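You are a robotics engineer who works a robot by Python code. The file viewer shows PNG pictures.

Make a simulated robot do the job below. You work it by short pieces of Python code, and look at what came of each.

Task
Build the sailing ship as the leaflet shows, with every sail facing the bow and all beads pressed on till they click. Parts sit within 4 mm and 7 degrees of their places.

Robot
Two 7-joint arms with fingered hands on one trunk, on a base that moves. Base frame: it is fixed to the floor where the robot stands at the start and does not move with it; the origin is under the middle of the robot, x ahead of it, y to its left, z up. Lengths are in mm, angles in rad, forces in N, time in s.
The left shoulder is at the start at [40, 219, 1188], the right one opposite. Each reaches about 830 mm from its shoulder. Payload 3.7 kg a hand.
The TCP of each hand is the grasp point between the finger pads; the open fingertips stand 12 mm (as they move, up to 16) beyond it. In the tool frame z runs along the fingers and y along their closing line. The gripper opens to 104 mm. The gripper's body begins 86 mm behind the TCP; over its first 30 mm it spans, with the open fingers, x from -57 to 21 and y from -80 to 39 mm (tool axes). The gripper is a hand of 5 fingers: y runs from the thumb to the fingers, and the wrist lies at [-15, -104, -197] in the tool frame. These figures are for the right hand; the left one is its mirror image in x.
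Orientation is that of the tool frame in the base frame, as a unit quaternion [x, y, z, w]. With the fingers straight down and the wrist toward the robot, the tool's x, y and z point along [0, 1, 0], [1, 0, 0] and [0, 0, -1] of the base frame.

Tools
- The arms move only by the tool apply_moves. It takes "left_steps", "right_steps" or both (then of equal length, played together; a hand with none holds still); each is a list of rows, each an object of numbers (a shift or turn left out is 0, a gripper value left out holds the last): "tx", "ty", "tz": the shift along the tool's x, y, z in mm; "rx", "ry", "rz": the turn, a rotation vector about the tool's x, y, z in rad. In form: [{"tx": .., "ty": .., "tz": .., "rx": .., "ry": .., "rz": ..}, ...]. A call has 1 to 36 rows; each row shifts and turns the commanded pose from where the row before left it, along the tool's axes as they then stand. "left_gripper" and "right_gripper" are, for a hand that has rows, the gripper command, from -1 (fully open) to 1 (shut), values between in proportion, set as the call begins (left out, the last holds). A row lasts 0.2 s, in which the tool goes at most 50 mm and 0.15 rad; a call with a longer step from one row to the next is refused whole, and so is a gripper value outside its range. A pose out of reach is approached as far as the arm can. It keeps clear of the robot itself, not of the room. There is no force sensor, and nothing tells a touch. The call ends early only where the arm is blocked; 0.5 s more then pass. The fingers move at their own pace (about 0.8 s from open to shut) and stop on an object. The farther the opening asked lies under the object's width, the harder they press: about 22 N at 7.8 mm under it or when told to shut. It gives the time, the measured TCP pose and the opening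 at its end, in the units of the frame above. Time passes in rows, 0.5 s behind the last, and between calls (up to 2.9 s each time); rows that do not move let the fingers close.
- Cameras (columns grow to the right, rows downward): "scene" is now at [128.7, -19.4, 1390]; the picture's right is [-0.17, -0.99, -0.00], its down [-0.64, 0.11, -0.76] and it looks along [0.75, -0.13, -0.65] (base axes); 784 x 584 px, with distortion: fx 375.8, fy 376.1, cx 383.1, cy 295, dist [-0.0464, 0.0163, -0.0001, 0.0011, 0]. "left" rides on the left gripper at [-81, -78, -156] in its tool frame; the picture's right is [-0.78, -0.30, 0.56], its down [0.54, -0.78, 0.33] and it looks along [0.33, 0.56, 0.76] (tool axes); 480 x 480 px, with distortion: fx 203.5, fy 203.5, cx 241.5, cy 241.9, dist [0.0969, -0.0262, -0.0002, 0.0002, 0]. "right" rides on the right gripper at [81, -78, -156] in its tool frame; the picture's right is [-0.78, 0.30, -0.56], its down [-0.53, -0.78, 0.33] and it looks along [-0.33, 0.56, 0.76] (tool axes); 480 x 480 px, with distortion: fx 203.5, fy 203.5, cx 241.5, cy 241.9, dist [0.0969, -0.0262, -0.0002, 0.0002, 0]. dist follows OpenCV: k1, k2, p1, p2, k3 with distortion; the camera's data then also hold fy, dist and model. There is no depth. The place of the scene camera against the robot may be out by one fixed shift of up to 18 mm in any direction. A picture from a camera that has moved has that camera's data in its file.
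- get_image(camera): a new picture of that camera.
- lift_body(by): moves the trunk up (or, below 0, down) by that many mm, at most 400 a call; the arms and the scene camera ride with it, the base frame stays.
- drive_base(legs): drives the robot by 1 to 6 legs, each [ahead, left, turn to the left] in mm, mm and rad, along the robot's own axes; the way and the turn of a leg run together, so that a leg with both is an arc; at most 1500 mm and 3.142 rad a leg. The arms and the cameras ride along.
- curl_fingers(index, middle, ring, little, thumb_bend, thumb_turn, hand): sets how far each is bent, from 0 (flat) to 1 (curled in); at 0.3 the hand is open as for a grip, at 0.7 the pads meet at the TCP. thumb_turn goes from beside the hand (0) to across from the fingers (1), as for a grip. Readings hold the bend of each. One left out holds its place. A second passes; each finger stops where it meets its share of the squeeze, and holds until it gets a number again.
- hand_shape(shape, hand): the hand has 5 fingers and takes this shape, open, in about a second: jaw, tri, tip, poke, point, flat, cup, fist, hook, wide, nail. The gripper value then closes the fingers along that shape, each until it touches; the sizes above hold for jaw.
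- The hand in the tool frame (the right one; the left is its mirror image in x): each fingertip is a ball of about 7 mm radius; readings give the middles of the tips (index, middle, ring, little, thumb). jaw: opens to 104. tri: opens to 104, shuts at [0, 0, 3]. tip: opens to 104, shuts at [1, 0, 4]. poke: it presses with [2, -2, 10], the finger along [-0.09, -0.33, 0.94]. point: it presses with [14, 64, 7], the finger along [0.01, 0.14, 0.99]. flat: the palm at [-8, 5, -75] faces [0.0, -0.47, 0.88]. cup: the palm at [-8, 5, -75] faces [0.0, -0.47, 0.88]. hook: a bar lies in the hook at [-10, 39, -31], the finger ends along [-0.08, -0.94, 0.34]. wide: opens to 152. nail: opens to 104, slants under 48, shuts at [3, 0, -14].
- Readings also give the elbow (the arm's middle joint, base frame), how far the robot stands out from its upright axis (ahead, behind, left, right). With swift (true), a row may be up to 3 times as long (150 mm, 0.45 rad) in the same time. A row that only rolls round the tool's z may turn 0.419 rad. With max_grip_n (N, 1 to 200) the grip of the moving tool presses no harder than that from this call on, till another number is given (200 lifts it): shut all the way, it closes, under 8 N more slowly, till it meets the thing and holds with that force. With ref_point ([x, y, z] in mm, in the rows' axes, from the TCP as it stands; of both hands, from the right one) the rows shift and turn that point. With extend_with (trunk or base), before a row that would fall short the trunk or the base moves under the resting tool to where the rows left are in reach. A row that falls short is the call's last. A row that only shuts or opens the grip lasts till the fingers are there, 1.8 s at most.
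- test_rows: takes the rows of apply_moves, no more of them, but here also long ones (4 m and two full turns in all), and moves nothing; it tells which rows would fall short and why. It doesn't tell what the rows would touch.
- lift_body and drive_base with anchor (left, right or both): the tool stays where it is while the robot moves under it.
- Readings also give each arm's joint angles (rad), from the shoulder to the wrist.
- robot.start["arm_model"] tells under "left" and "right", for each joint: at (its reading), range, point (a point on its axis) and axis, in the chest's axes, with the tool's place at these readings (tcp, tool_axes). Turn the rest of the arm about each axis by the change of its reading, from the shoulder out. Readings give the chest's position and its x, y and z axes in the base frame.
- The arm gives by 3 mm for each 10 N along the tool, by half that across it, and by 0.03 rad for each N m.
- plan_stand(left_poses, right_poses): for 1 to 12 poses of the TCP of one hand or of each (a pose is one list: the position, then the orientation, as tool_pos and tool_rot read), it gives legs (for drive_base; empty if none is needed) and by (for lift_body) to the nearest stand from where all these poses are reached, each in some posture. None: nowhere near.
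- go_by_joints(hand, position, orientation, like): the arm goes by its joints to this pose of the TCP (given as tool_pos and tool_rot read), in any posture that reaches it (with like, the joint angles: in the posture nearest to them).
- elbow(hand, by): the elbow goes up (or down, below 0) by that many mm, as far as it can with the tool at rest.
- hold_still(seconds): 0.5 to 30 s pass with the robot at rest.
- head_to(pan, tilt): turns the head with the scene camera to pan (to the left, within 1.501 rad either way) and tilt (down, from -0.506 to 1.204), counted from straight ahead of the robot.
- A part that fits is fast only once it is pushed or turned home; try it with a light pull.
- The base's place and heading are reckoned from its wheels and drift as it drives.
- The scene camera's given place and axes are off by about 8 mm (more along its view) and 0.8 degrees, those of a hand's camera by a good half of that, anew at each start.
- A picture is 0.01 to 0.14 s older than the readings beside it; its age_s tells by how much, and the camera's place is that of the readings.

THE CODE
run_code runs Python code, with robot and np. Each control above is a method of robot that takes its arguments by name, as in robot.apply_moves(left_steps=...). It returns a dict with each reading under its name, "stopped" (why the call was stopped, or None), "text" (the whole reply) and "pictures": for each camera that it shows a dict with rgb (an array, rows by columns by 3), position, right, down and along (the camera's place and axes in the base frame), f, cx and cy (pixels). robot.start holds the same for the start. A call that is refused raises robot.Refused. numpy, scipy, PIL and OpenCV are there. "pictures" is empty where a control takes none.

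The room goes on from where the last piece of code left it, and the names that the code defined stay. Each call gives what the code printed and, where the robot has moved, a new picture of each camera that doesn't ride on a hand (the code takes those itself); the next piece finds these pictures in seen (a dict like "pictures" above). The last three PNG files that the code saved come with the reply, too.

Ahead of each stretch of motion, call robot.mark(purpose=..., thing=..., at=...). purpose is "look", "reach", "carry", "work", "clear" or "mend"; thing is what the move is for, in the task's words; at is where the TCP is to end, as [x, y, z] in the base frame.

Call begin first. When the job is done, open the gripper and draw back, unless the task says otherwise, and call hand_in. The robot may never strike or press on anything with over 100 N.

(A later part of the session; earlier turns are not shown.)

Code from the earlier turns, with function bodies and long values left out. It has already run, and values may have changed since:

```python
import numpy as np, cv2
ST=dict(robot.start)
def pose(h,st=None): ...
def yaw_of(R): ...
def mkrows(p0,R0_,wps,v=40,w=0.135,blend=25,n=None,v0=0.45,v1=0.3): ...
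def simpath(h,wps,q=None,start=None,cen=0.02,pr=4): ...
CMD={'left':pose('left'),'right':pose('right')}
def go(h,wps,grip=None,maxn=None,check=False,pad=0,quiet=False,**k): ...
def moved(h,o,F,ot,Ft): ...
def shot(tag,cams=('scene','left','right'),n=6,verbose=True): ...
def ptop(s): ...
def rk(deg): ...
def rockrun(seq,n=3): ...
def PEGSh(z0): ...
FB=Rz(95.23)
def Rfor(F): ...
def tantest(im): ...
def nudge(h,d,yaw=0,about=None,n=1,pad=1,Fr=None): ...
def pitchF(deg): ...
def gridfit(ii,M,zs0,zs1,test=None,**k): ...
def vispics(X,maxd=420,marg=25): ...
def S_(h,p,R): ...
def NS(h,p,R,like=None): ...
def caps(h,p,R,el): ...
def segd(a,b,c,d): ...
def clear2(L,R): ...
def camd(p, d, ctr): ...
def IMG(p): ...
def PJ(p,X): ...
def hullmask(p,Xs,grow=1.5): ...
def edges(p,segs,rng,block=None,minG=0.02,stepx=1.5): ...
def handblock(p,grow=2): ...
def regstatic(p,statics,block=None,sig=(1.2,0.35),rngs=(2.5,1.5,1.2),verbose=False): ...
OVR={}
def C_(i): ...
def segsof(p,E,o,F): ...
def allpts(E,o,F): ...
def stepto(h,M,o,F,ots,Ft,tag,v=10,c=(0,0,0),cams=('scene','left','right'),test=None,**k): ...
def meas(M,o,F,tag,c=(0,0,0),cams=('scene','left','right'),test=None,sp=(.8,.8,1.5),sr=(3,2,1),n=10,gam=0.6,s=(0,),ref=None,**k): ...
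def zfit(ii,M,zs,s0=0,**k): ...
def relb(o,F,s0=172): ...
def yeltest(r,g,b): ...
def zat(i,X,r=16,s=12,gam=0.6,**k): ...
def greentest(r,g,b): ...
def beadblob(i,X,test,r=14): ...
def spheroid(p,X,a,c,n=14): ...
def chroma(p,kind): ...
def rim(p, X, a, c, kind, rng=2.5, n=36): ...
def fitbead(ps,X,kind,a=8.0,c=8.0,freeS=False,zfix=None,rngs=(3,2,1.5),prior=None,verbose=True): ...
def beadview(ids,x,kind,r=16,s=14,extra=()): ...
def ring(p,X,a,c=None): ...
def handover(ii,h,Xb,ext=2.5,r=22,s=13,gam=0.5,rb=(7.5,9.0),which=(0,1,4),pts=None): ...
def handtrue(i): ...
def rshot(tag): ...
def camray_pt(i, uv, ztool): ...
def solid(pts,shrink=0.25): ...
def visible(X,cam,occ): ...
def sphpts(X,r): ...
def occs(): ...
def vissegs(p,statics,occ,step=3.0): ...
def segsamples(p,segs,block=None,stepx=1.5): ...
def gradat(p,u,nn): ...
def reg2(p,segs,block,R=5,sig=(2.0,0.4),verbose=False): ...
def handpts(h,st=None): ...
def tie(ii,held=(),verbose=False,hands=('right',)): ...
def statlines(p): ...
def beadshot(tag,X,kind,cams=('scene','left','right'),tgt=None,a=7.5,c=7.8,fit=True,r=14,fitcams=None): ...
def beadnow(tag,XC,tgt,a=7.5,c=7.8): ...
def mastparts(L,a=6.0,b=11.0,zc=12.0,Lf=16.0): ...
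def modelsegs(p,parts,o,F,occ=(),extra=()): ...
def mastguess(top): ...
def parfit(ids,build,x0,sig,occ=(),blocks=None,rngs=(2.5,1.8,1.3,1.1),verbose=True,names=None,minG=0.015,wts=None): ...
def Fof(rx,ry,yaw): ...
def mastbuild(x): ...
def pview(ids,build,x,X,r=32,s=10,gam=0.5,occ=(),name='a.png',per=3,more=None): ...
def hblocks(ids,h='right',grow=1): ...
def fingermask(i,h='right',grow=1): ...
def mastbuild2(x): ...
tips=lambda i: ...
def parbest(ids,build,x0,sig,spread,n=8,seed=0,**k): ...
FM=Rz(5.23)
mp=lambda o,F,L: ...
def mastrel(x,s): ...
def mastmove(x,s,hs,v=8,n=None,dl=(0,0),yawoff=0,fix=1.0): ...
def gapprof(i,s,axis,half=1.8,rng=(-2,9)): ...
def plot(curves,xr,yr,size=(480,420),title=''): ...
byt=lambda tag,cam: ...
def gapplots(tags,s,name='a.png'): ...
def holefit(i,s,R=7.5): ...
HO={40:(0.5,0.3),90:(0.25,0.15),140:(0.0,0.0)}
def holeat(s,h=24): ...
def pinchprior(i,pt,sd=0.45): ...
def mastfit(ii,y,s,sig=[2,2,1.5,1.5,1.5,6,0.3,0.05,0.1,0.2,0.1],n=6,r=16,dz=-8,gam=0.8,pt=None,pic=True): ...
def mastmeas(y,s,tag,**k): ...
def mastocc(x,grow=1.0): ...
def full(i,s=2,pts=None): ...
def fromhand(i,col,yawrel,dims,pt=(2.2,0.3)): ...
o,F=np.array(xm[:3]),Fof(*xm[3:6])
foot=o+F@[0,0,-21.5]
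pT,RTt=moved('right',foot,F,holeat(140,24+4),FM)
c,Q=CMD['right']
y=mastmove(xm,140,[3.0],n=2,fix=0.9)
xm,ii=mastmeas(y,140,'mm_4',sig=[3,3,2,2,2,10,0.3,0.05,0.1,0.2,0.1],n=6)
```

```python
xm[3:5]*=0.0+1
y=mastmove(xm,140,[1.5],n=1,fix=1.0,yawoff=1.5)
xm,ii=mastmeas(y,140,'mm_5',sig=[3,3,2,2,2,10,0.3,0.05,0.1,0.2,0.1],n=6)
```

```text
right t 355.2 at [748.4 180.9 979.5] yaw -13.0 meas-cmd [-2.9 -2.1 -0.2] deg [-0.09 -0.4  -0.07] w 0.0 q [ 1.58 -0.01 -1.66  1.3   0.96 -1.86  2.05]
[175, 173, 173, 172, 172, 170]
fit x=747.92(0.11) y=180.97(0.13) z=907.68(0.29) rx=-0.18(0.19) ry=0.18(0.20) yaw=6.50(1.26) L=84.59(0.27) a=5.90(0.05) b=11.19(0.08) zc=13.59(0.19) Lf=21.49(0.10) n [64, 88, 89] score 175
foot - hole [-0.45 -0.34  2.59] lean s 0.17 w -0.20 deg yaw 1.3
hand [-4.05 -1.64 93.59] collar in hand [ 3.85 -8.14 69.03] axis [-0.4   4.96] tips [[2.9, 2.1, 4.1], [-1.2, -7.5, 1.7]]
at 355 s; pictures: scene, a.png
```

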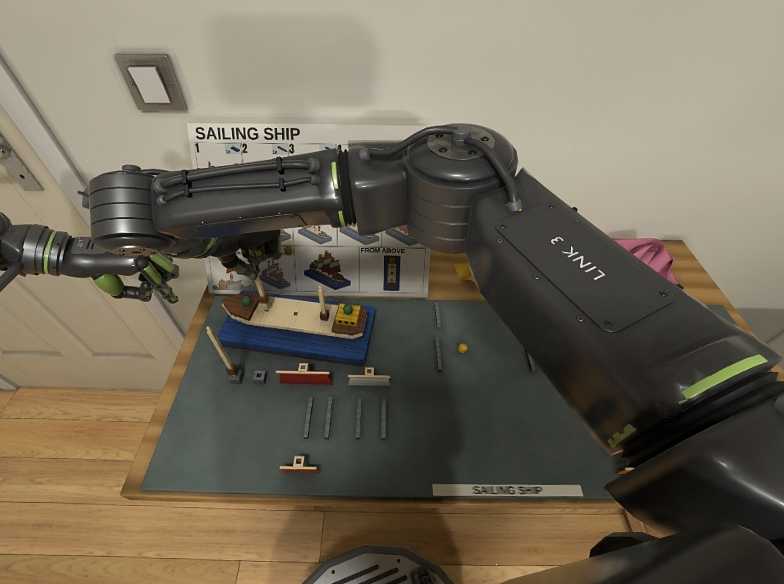

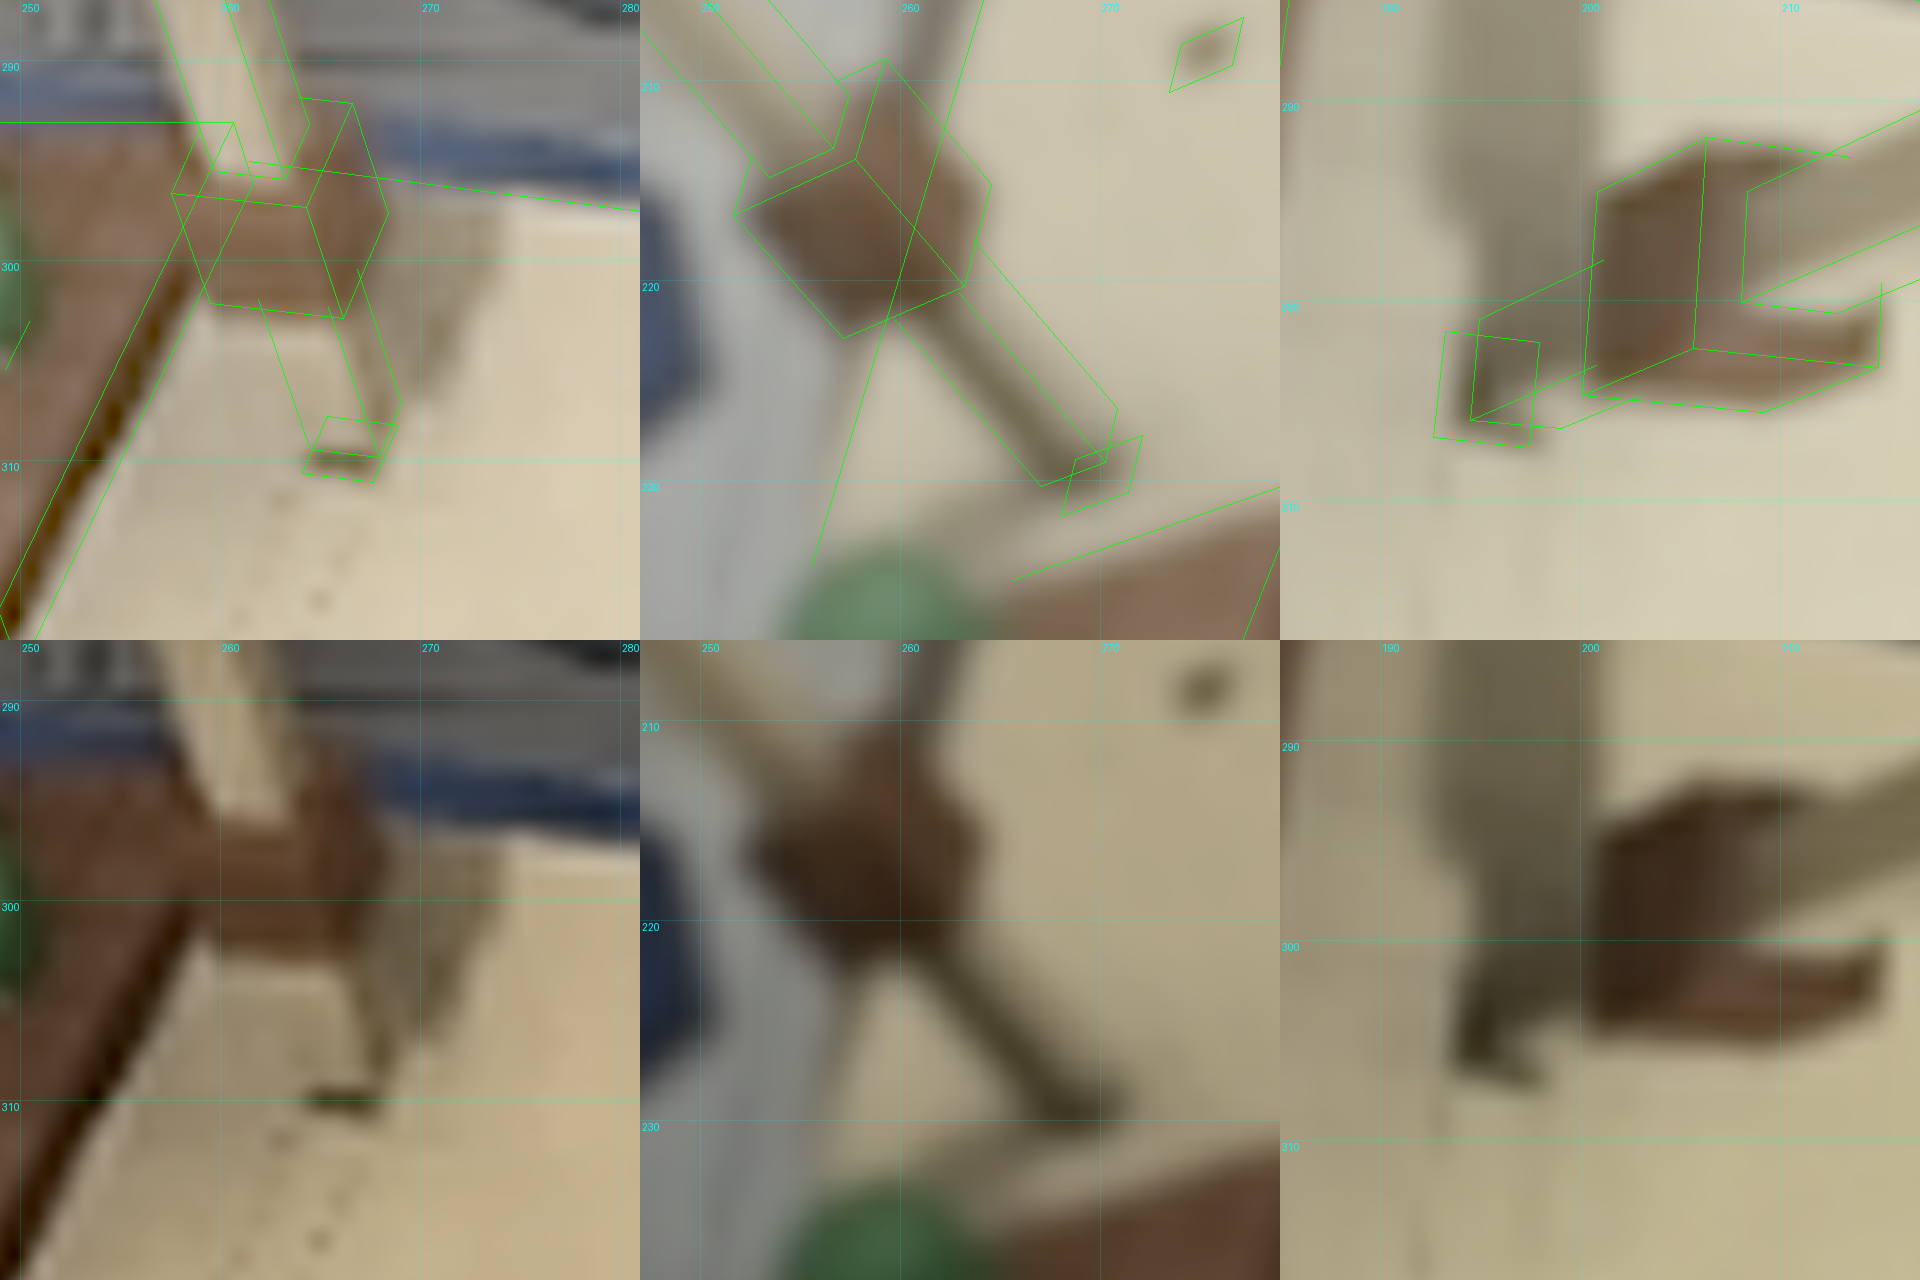

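```python
def recentre(ii,sref,verbose=True):
    HO_=HO.get(sref); HO[sref]=(0,0)
    for c_,i in ii.items():
        r=holefit(i,sref)
        if r is None or not (4.5<r[2]<7.6 and 4.3<r[3]<7.3): print(c_,'no hole',r); continue
        d=r[:2]-{'scene':[0,0.15],'right':[0.15,0.2],'left':[-0.8,-0.1]}[c_]
        if verbose: print(c_,np.round(r[:4],2))
        OVR[i]=camd(C_(i),np.r_[-FB@[d[0],d[1],0],0,0,0],None)
HO[140]=(-0.25,-0.2)
recentre(ii,90)
xm=mastfit(ii,xm,140)
```

```text
scene [0.37 0.16 6.04 6.7 ]
left [-0.96 -0.32  6.22  5.05]
right [-0.54  0.54  5.36  5.33]
[172, 171, 171, 170, 170, 169]
fit x=748.39(0.12) y=181.02(0.14) z=906.78(0.25) rx=-0.24(0.20) ry=0.31(0.21) yaw=8.26(1.25) L=84.56(0.27) a=5.85(0.05) b=11.21(0.09) zc=13.73(0.18) Lf=21.49(0.10) n [66, 86, 88] score 171
foot - hole [-0.66 -0.76  1.69] lean s 0.21 w -0.33 deg yaw 3.0
hand [-3.56 -1.99 93.59] collar in hand [ 3.26 -7.89 69.96] axis [-0.31  5.07] tips [[2.9, 2.1, 4.1], [-1.2, -7.5, 1.7]]
at 355 s; pictures: a.png
```

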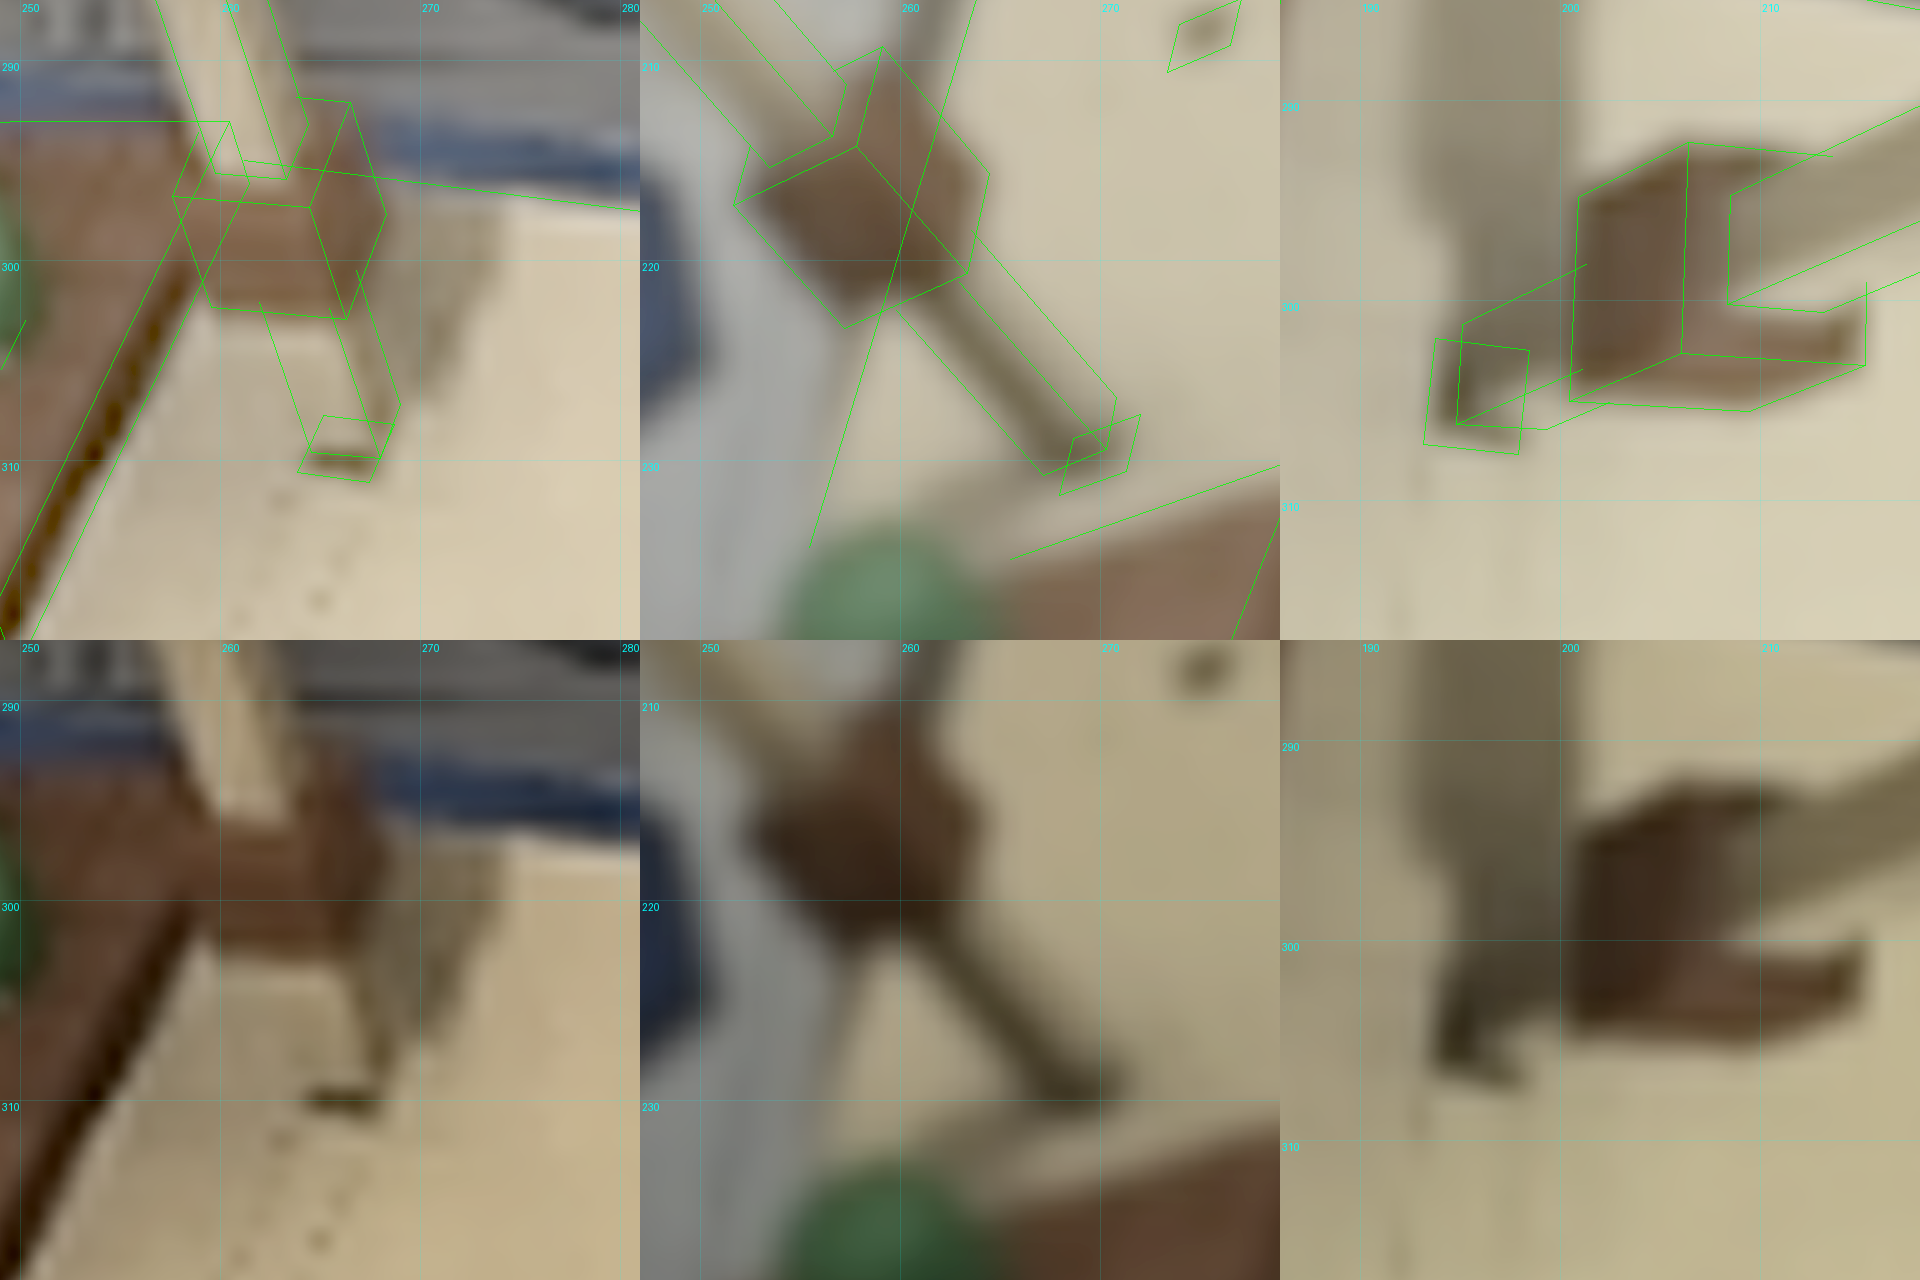

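```python
foot=xm[:3]+Fof(*xm[3:6])@[0,0,-21.5]
nudge('right',[0.5,0.55,-1.2],yaw=-1.5,about=foot,n=1)
y=xm.copy(); y[:3]+=FB@[0.5,0.55,-0.9]; y[5]-=1.5
ii=shot('mm_6',verbose=False,n=8); tie(ii,[mp(y[:3],Fof(*y[3:6]),y[6])]); recentre(ii,90)
xm=mastfit(ii,y,140)
```

```text
right t 355.8 at [747.1 182.8 976.9] yaw -14.3 meas-cmd [-3.7 -0.5 -1.6] deg [-0.13 -0.49  0.12] w 0.0 q [ 1.58 -0.03 -1.66  1.28  0.97 -1.87  2.06]
scene [0.3  0.22 6.26 6.63]
left [-0.9  -0.21  6.51  5.01]
right [1.24 0.56 5.24 5.41]
[178, 176, 176, 176, 175, 175]
fit x=747.67(0.11) y=181.87(0.12) z=905.25(0.23) rx=-0.29(0.18) ry=0.29(0.20) yaw=5.68(1.32) L=84.49(0.27) a=5.87(0.05) b=11.18(0.08) zc=13.71(0.18) Lf=21.48(0.10) n [65, 86, 84] score 173
foot - hole [ 0.23 -0.13  0.17] lean s 0.27 w -0.32 deg yaw 0.4
hand [-2.28 -1.03 92.23] collar in hand [ 3.13 -7.7  70.14] axis [-0.39  5.19] tips [[2.9, 2.1, 4.1], [-1.2, -7.5, 1.7]]
at 356 s; pictures: scene, a.png
```

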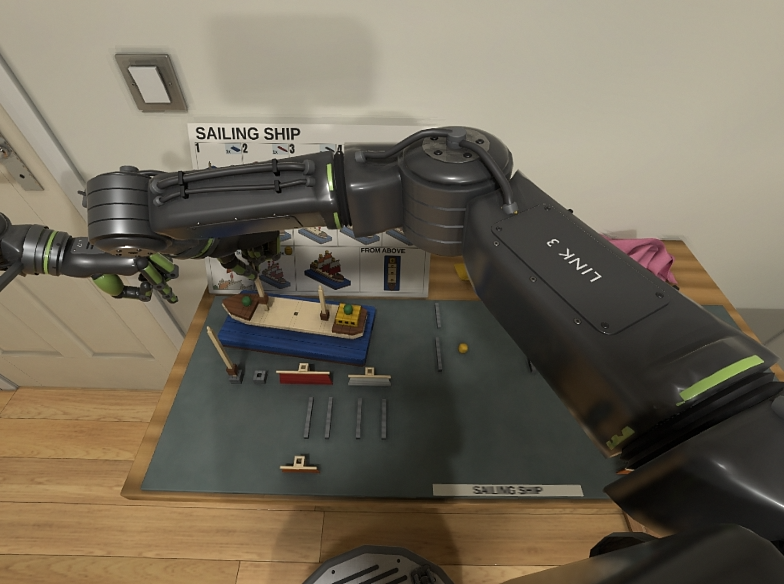

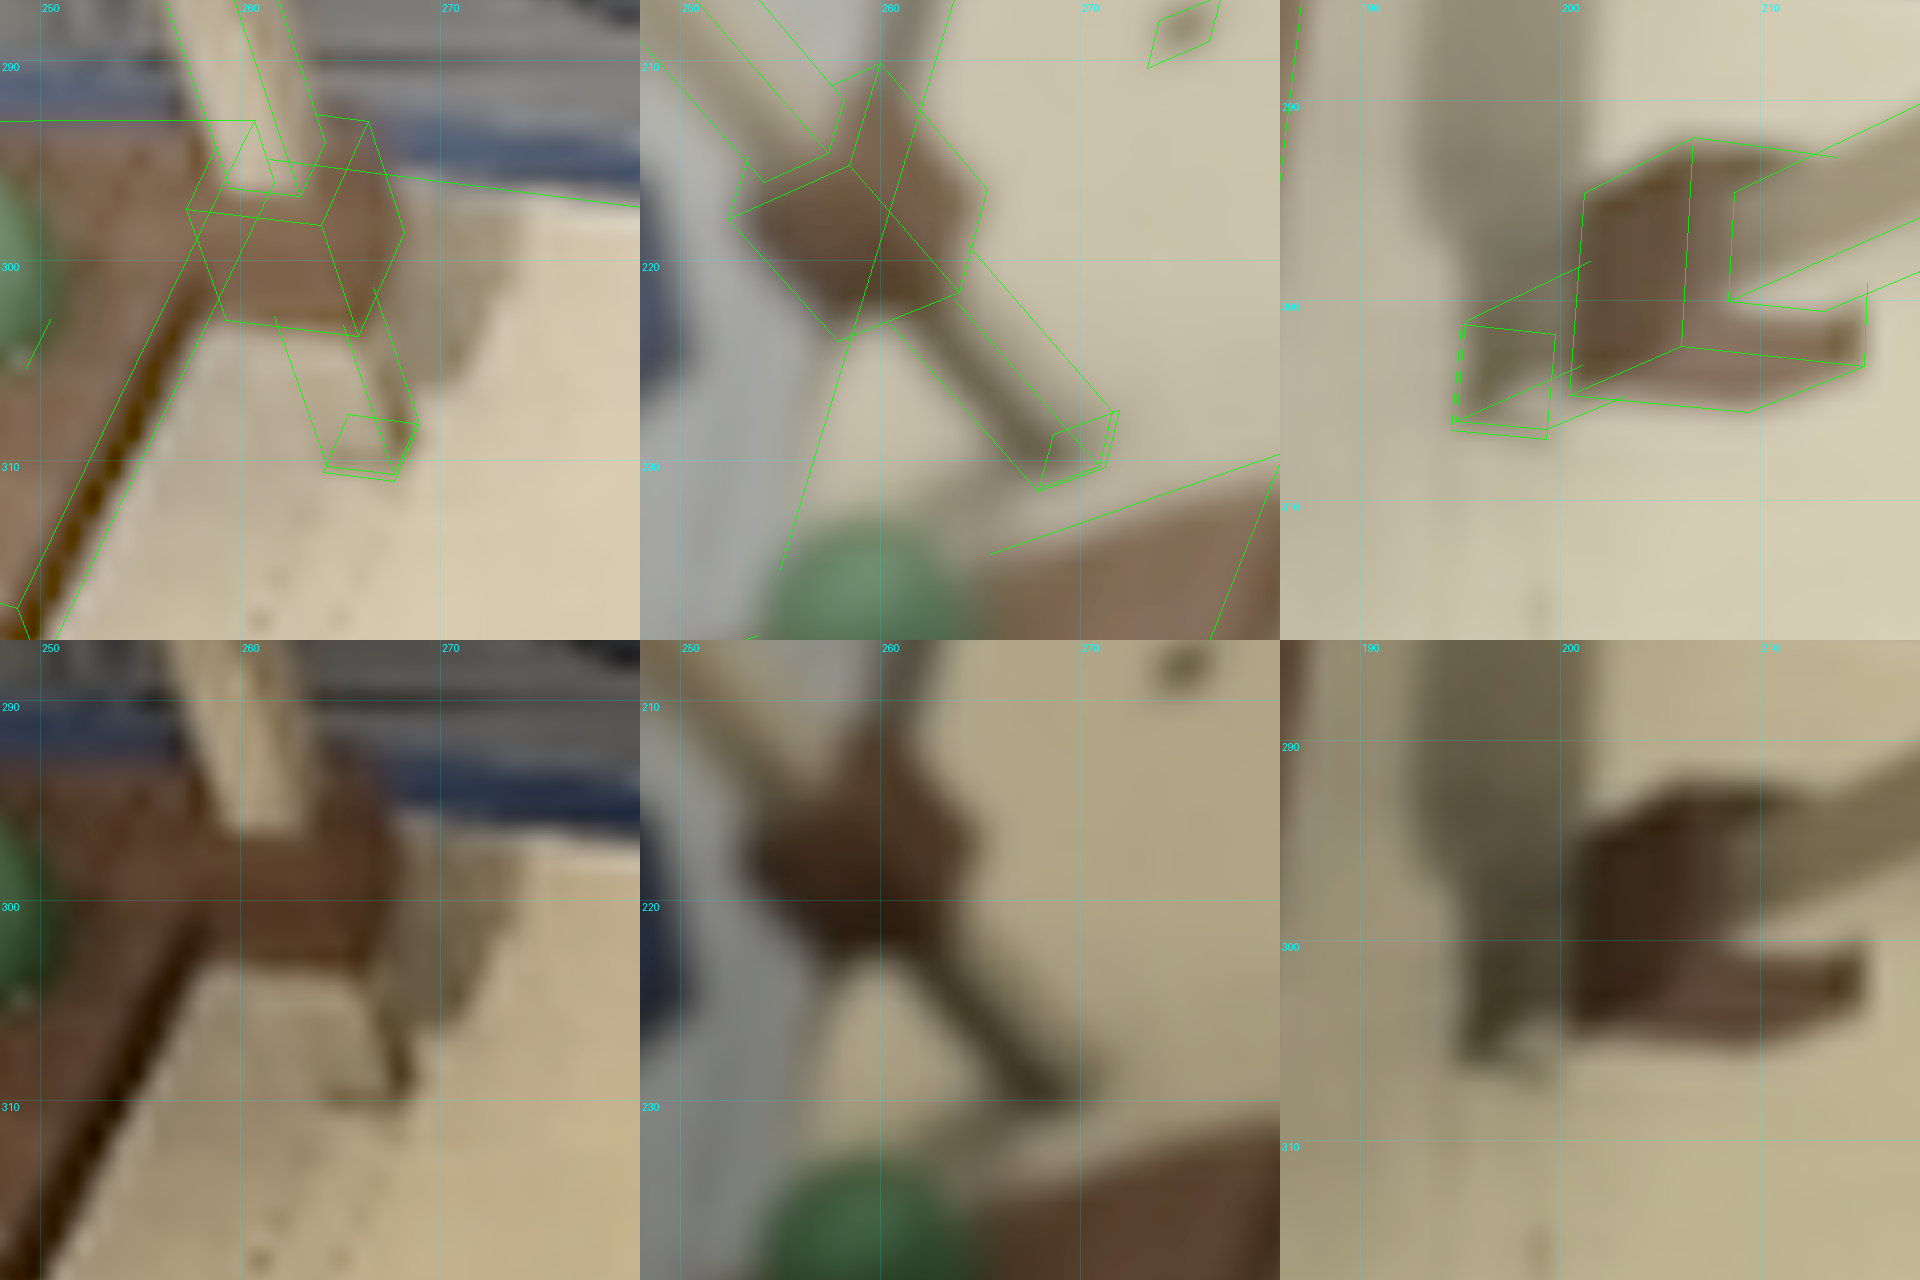

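```python
c,Q=CMD['right']
go('right',[(c+FB@[-0.3,0.05,0],Q),(c+FB@[-0.3,0.05,-3.5],Q)],n=3,blend=1,pad=1)
y=xm.copy(); y[:3]+=FB@[-0.3,0.05,-3.5]
ii=shot('mm_in',verbose=False,n=8); tie(ii,[mp(y[:3],Fof(*y[3:6]),y[6])]); recentre(ii,90)
xm=mastfit(ii,y,140,sig=[2,2,2.5,1.5,1.5,6,0.3,0.05,0.1,0.2,0.1])
```

```text
right t 356.7 at [746.9 181.8 973.8] yaw -14.3 meas-cmd [-3.9 -1.2 -1.2] deg [-0.13 -0.49  0.12] w 0.0 q [ 1.57 -0.03 -1.67  1.28  0.96 -1.87  2.06]
scene [0.3  0.13 6.26 6.9 ]
left [-0.94 -0.15  5.65  5.31]
right [0.04 0.71 5.23 4.88]
[170, 169, 167, 167, 166, 166]
fit x=748.03(0.11) y=181.79(0.13) z=901.90(0.28) rx=0.15(0.20) ry=0.44(0.19) yaw=5.74(1.22) L=84.27(0.27) a=5.82(0.05) b=11.05(0.09) zc=13.80(0.19) Lf=21.48(0.10) n [65, 80, 82] score 168
foot - hole [ 0.29 -0.44 -3.18] lean s -0.19 w -0.42 deg yaw 0.5
hand [-3.42 -1.93 88.06] collar in hand [ 3.9  -8.3  69.27] axis [-0.78  5.26] tips [[2.9, 2.1, 4.1], [-1.2, -7.5, 1.7]]
at 357 s; pictures: scene, a.png
```

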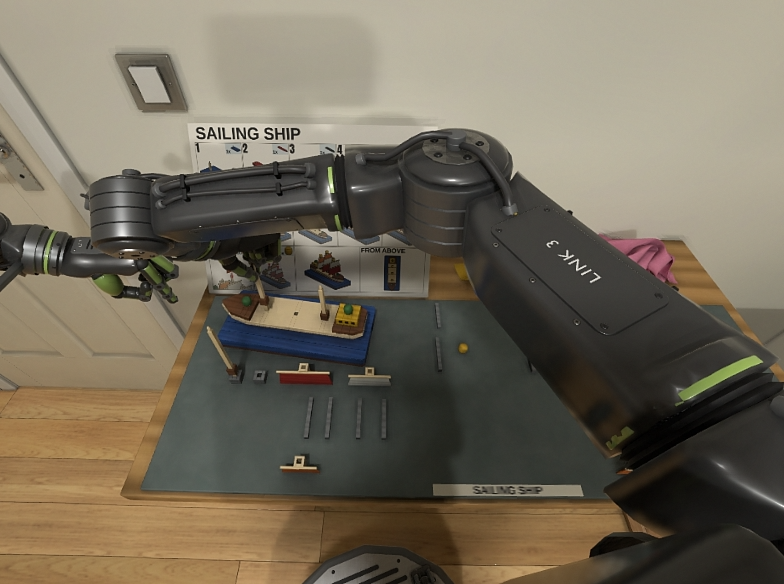

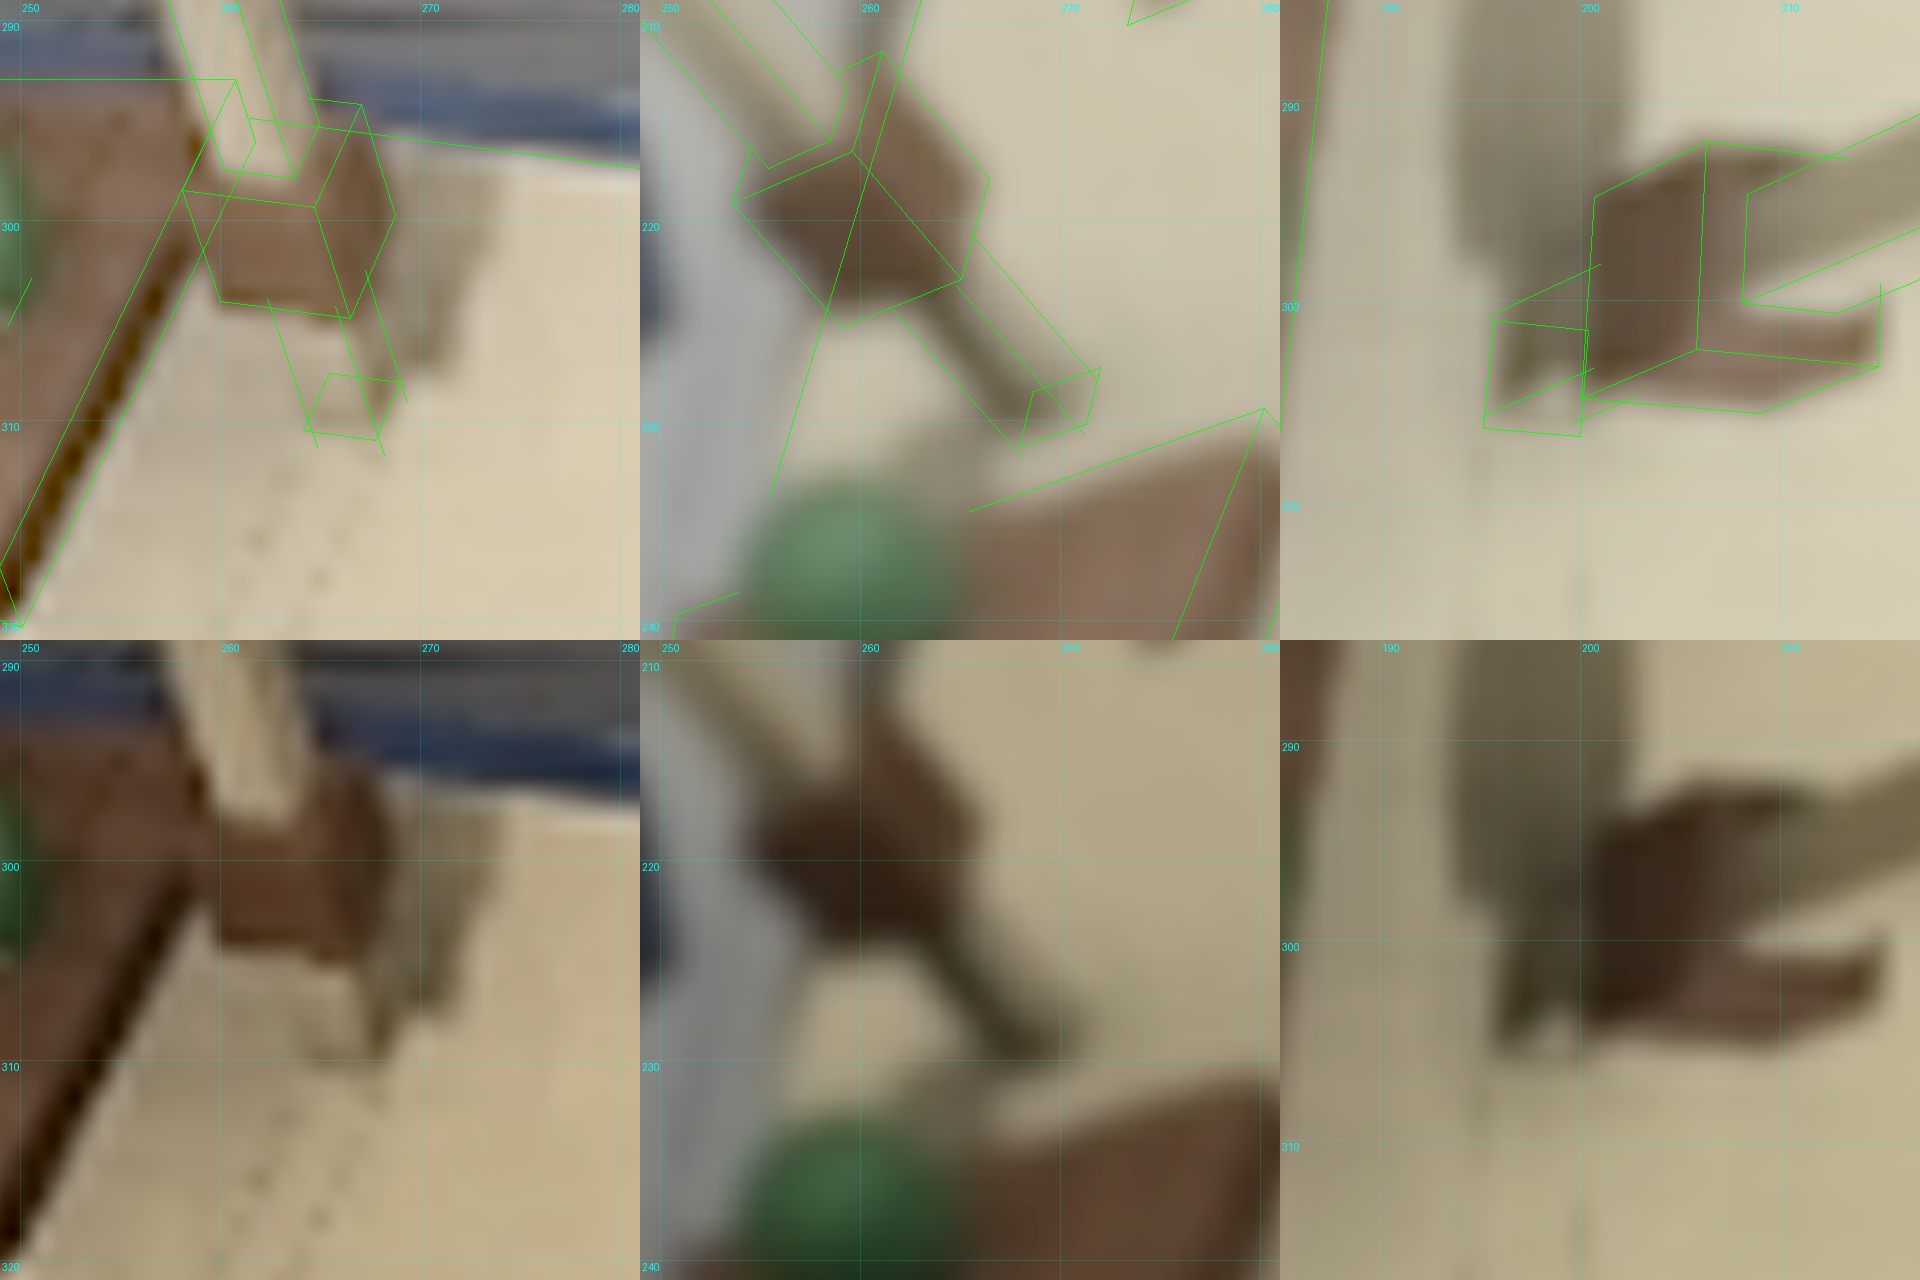

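```python
nudge('right',[0,0.2,-8.0],n=3)
y=xm.copy(); y[:3]+=FB@[0,0.2,-8]
xm,ii=mastmeas(y,140,'mm_in2',dz=0,sig=[2,2,3,1.5,1.5,6,0.3,0.05,0.1,0.2,0.1])
```

```text
right t 357.6 at [745.8 183.8 966.9] yaw -14.3 meas-cmd [-4.8  0.8 -0.1] deg [-0.13 -0.49  0.12] w 0.0 q [ 1.56 -0.03 -1.67  1.28  0.95 -1.86  2.07]
[140, 140, 140, 140, 140, 139]
fit x=746.97(0.13) y=182.08(0.14) z=894.30(0.26) rx=0.15(0.21) ry=-0.12(0.19) yaw=2.63(1.44) L=84.21(0.27) a=5.83(0.05) b=11.05(0.09) zc=13.72(0.18) Lf=21.48(0.10) n [62, 67, 76] score 138
foot - hole [  0.66   0.38 -10.78] lean s -0.14 w 0.13 deg yaw -2.6
hand [-2.97 -0.27 80.42] collar in hand [ 4.   -7.82 69.26] axis [-0.88  4.82] tips [[2.9, 2.1, 4.1], [-1.2, -7.5, 1.7]]
at 358 s; pictures: scene, a.png
```

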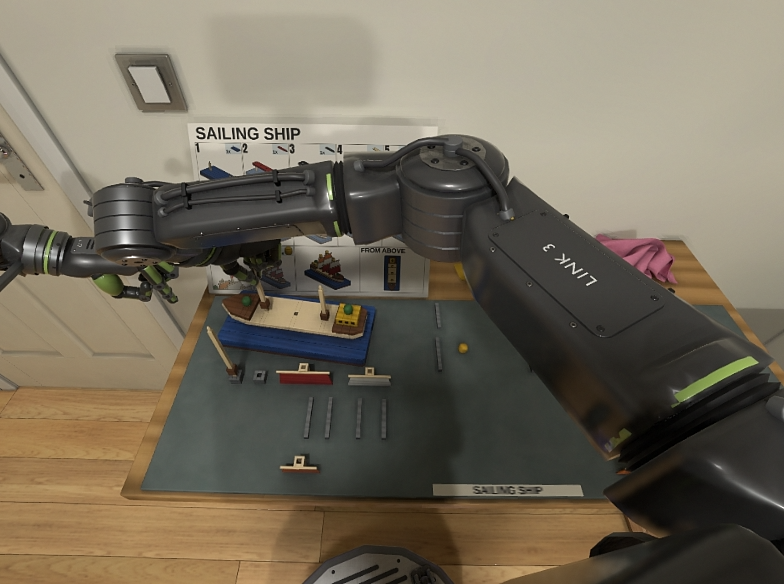

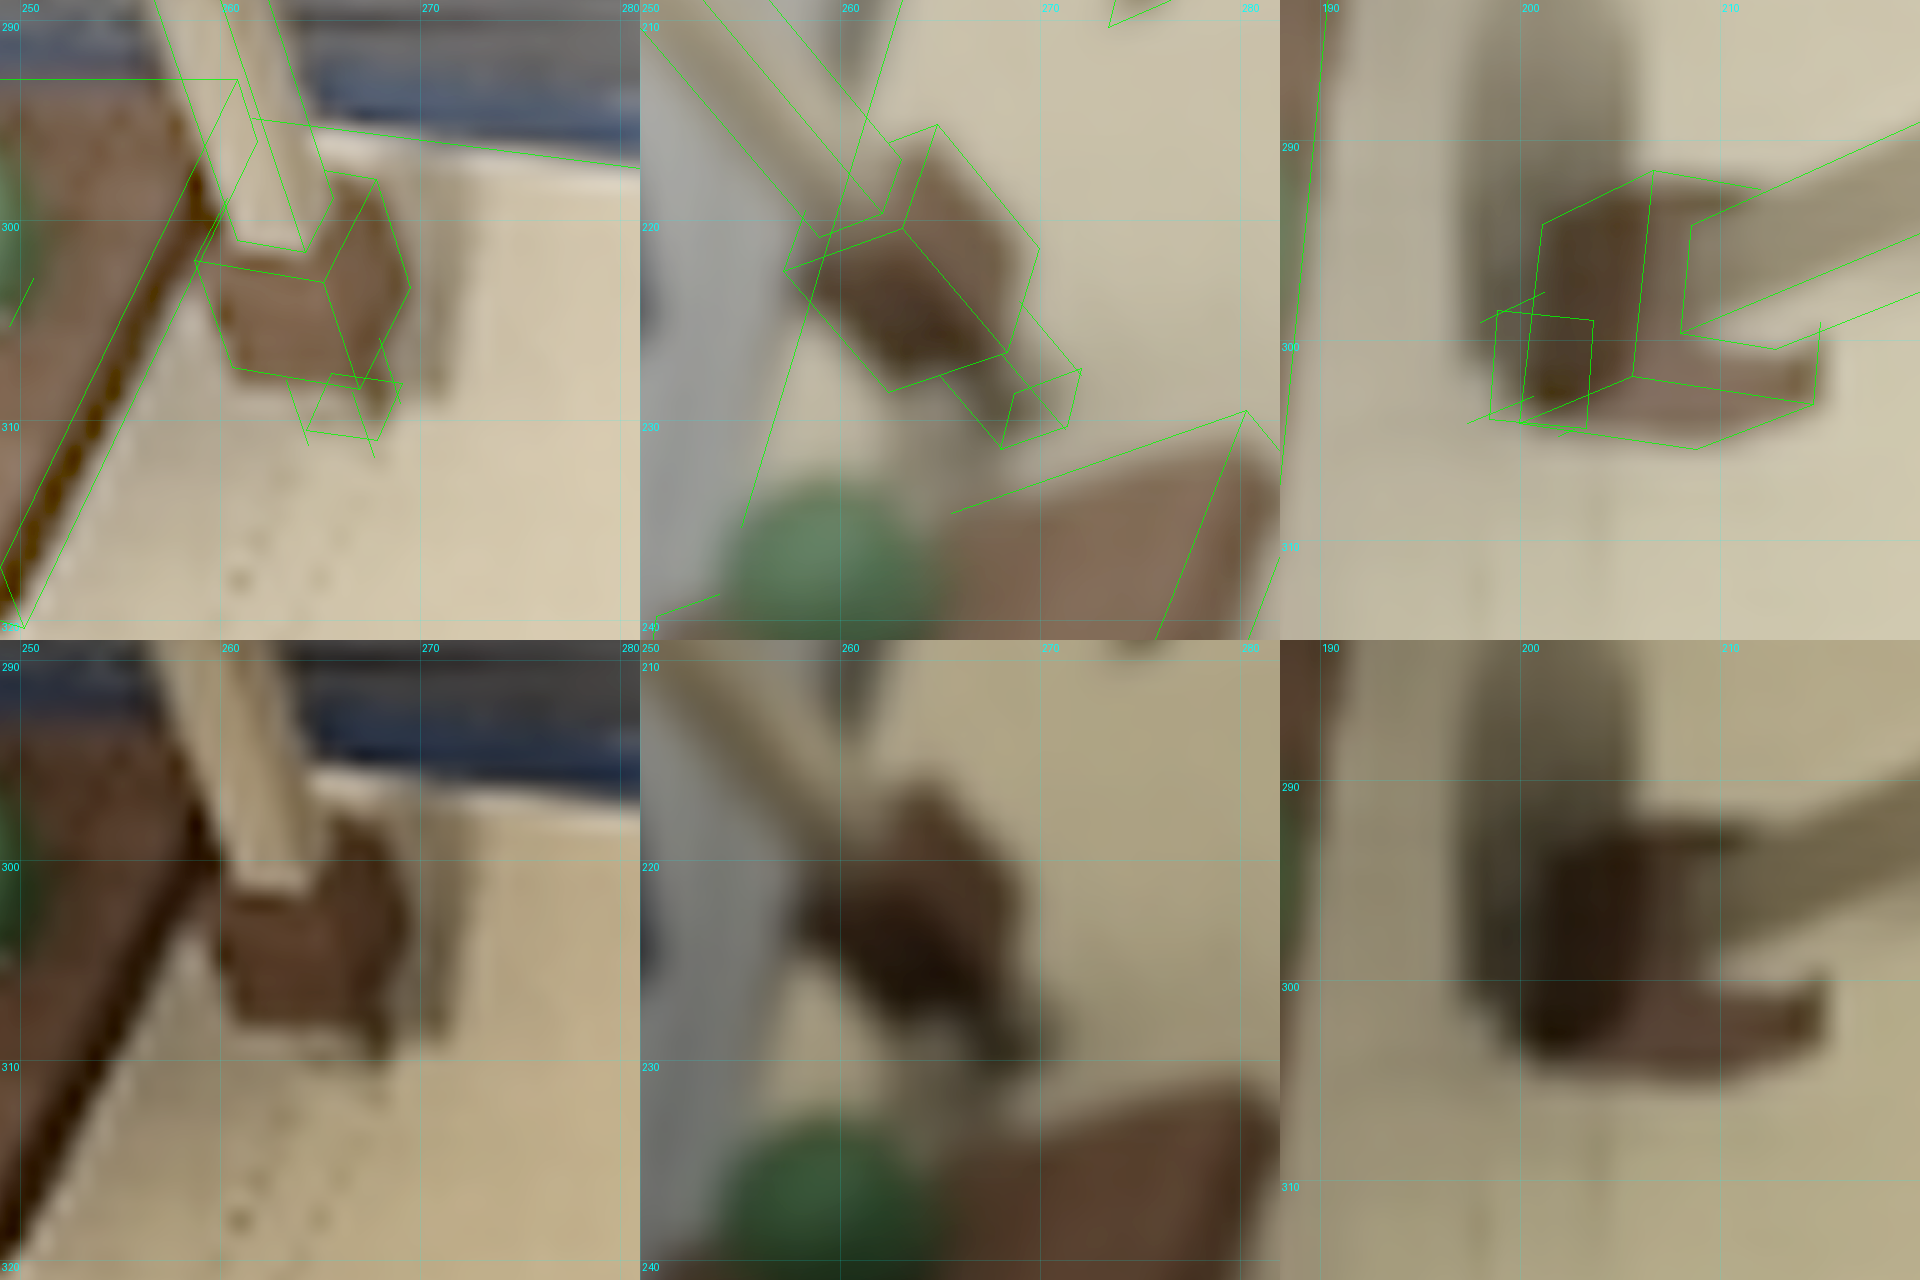

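```python
nudge('right',[0,0,-11.8],n=4)
y=xm.copy(); y[2]=883.9
xm,ii=mastmeas(y,140,'mm_in3',dz=6,sig=[2,2,3,1.5,1.5,6,0.3,0.05,0.1,0.2,0.1])
```

```text
right t 358.8 at [747.8 182.1 956.6] yaw -14.3 meas-cmd [-2.8 -0.9  1.4] deg [-0.04 -0.42  0.13] w 0.0 q [ 1.54 -0.03 -1.68  1.27  0.94 -1.84  2.08]
[130, 129, 129, 129, 129, 127]
fit x=747.47(0.15) y=181.29(0.17) z=883.75(0.30) rx=-0.28(0.28) ry=-0.03(0.23) yaw=7.44(1.39) L=84.22(0.29) a=5.79(0.05) b=11.24(0.09) zc=13.66(0.19) Lf=21.48(0.10) n [53, 66, 73] score 131
foot - hole [ -0.33  -0.   -21.33] lean s 0.29 w 0.01 deg yaw 2.2
hand [-1.74 -0.76 71.29] collar in hand [ 2.05 -7.53 70.74] axis [-0.43  5.  ] tips [[1.8, 1.6, 2.6], [-1.8, -5.7, 2.6]]
at 359 s; pictures: scene, a.png
```

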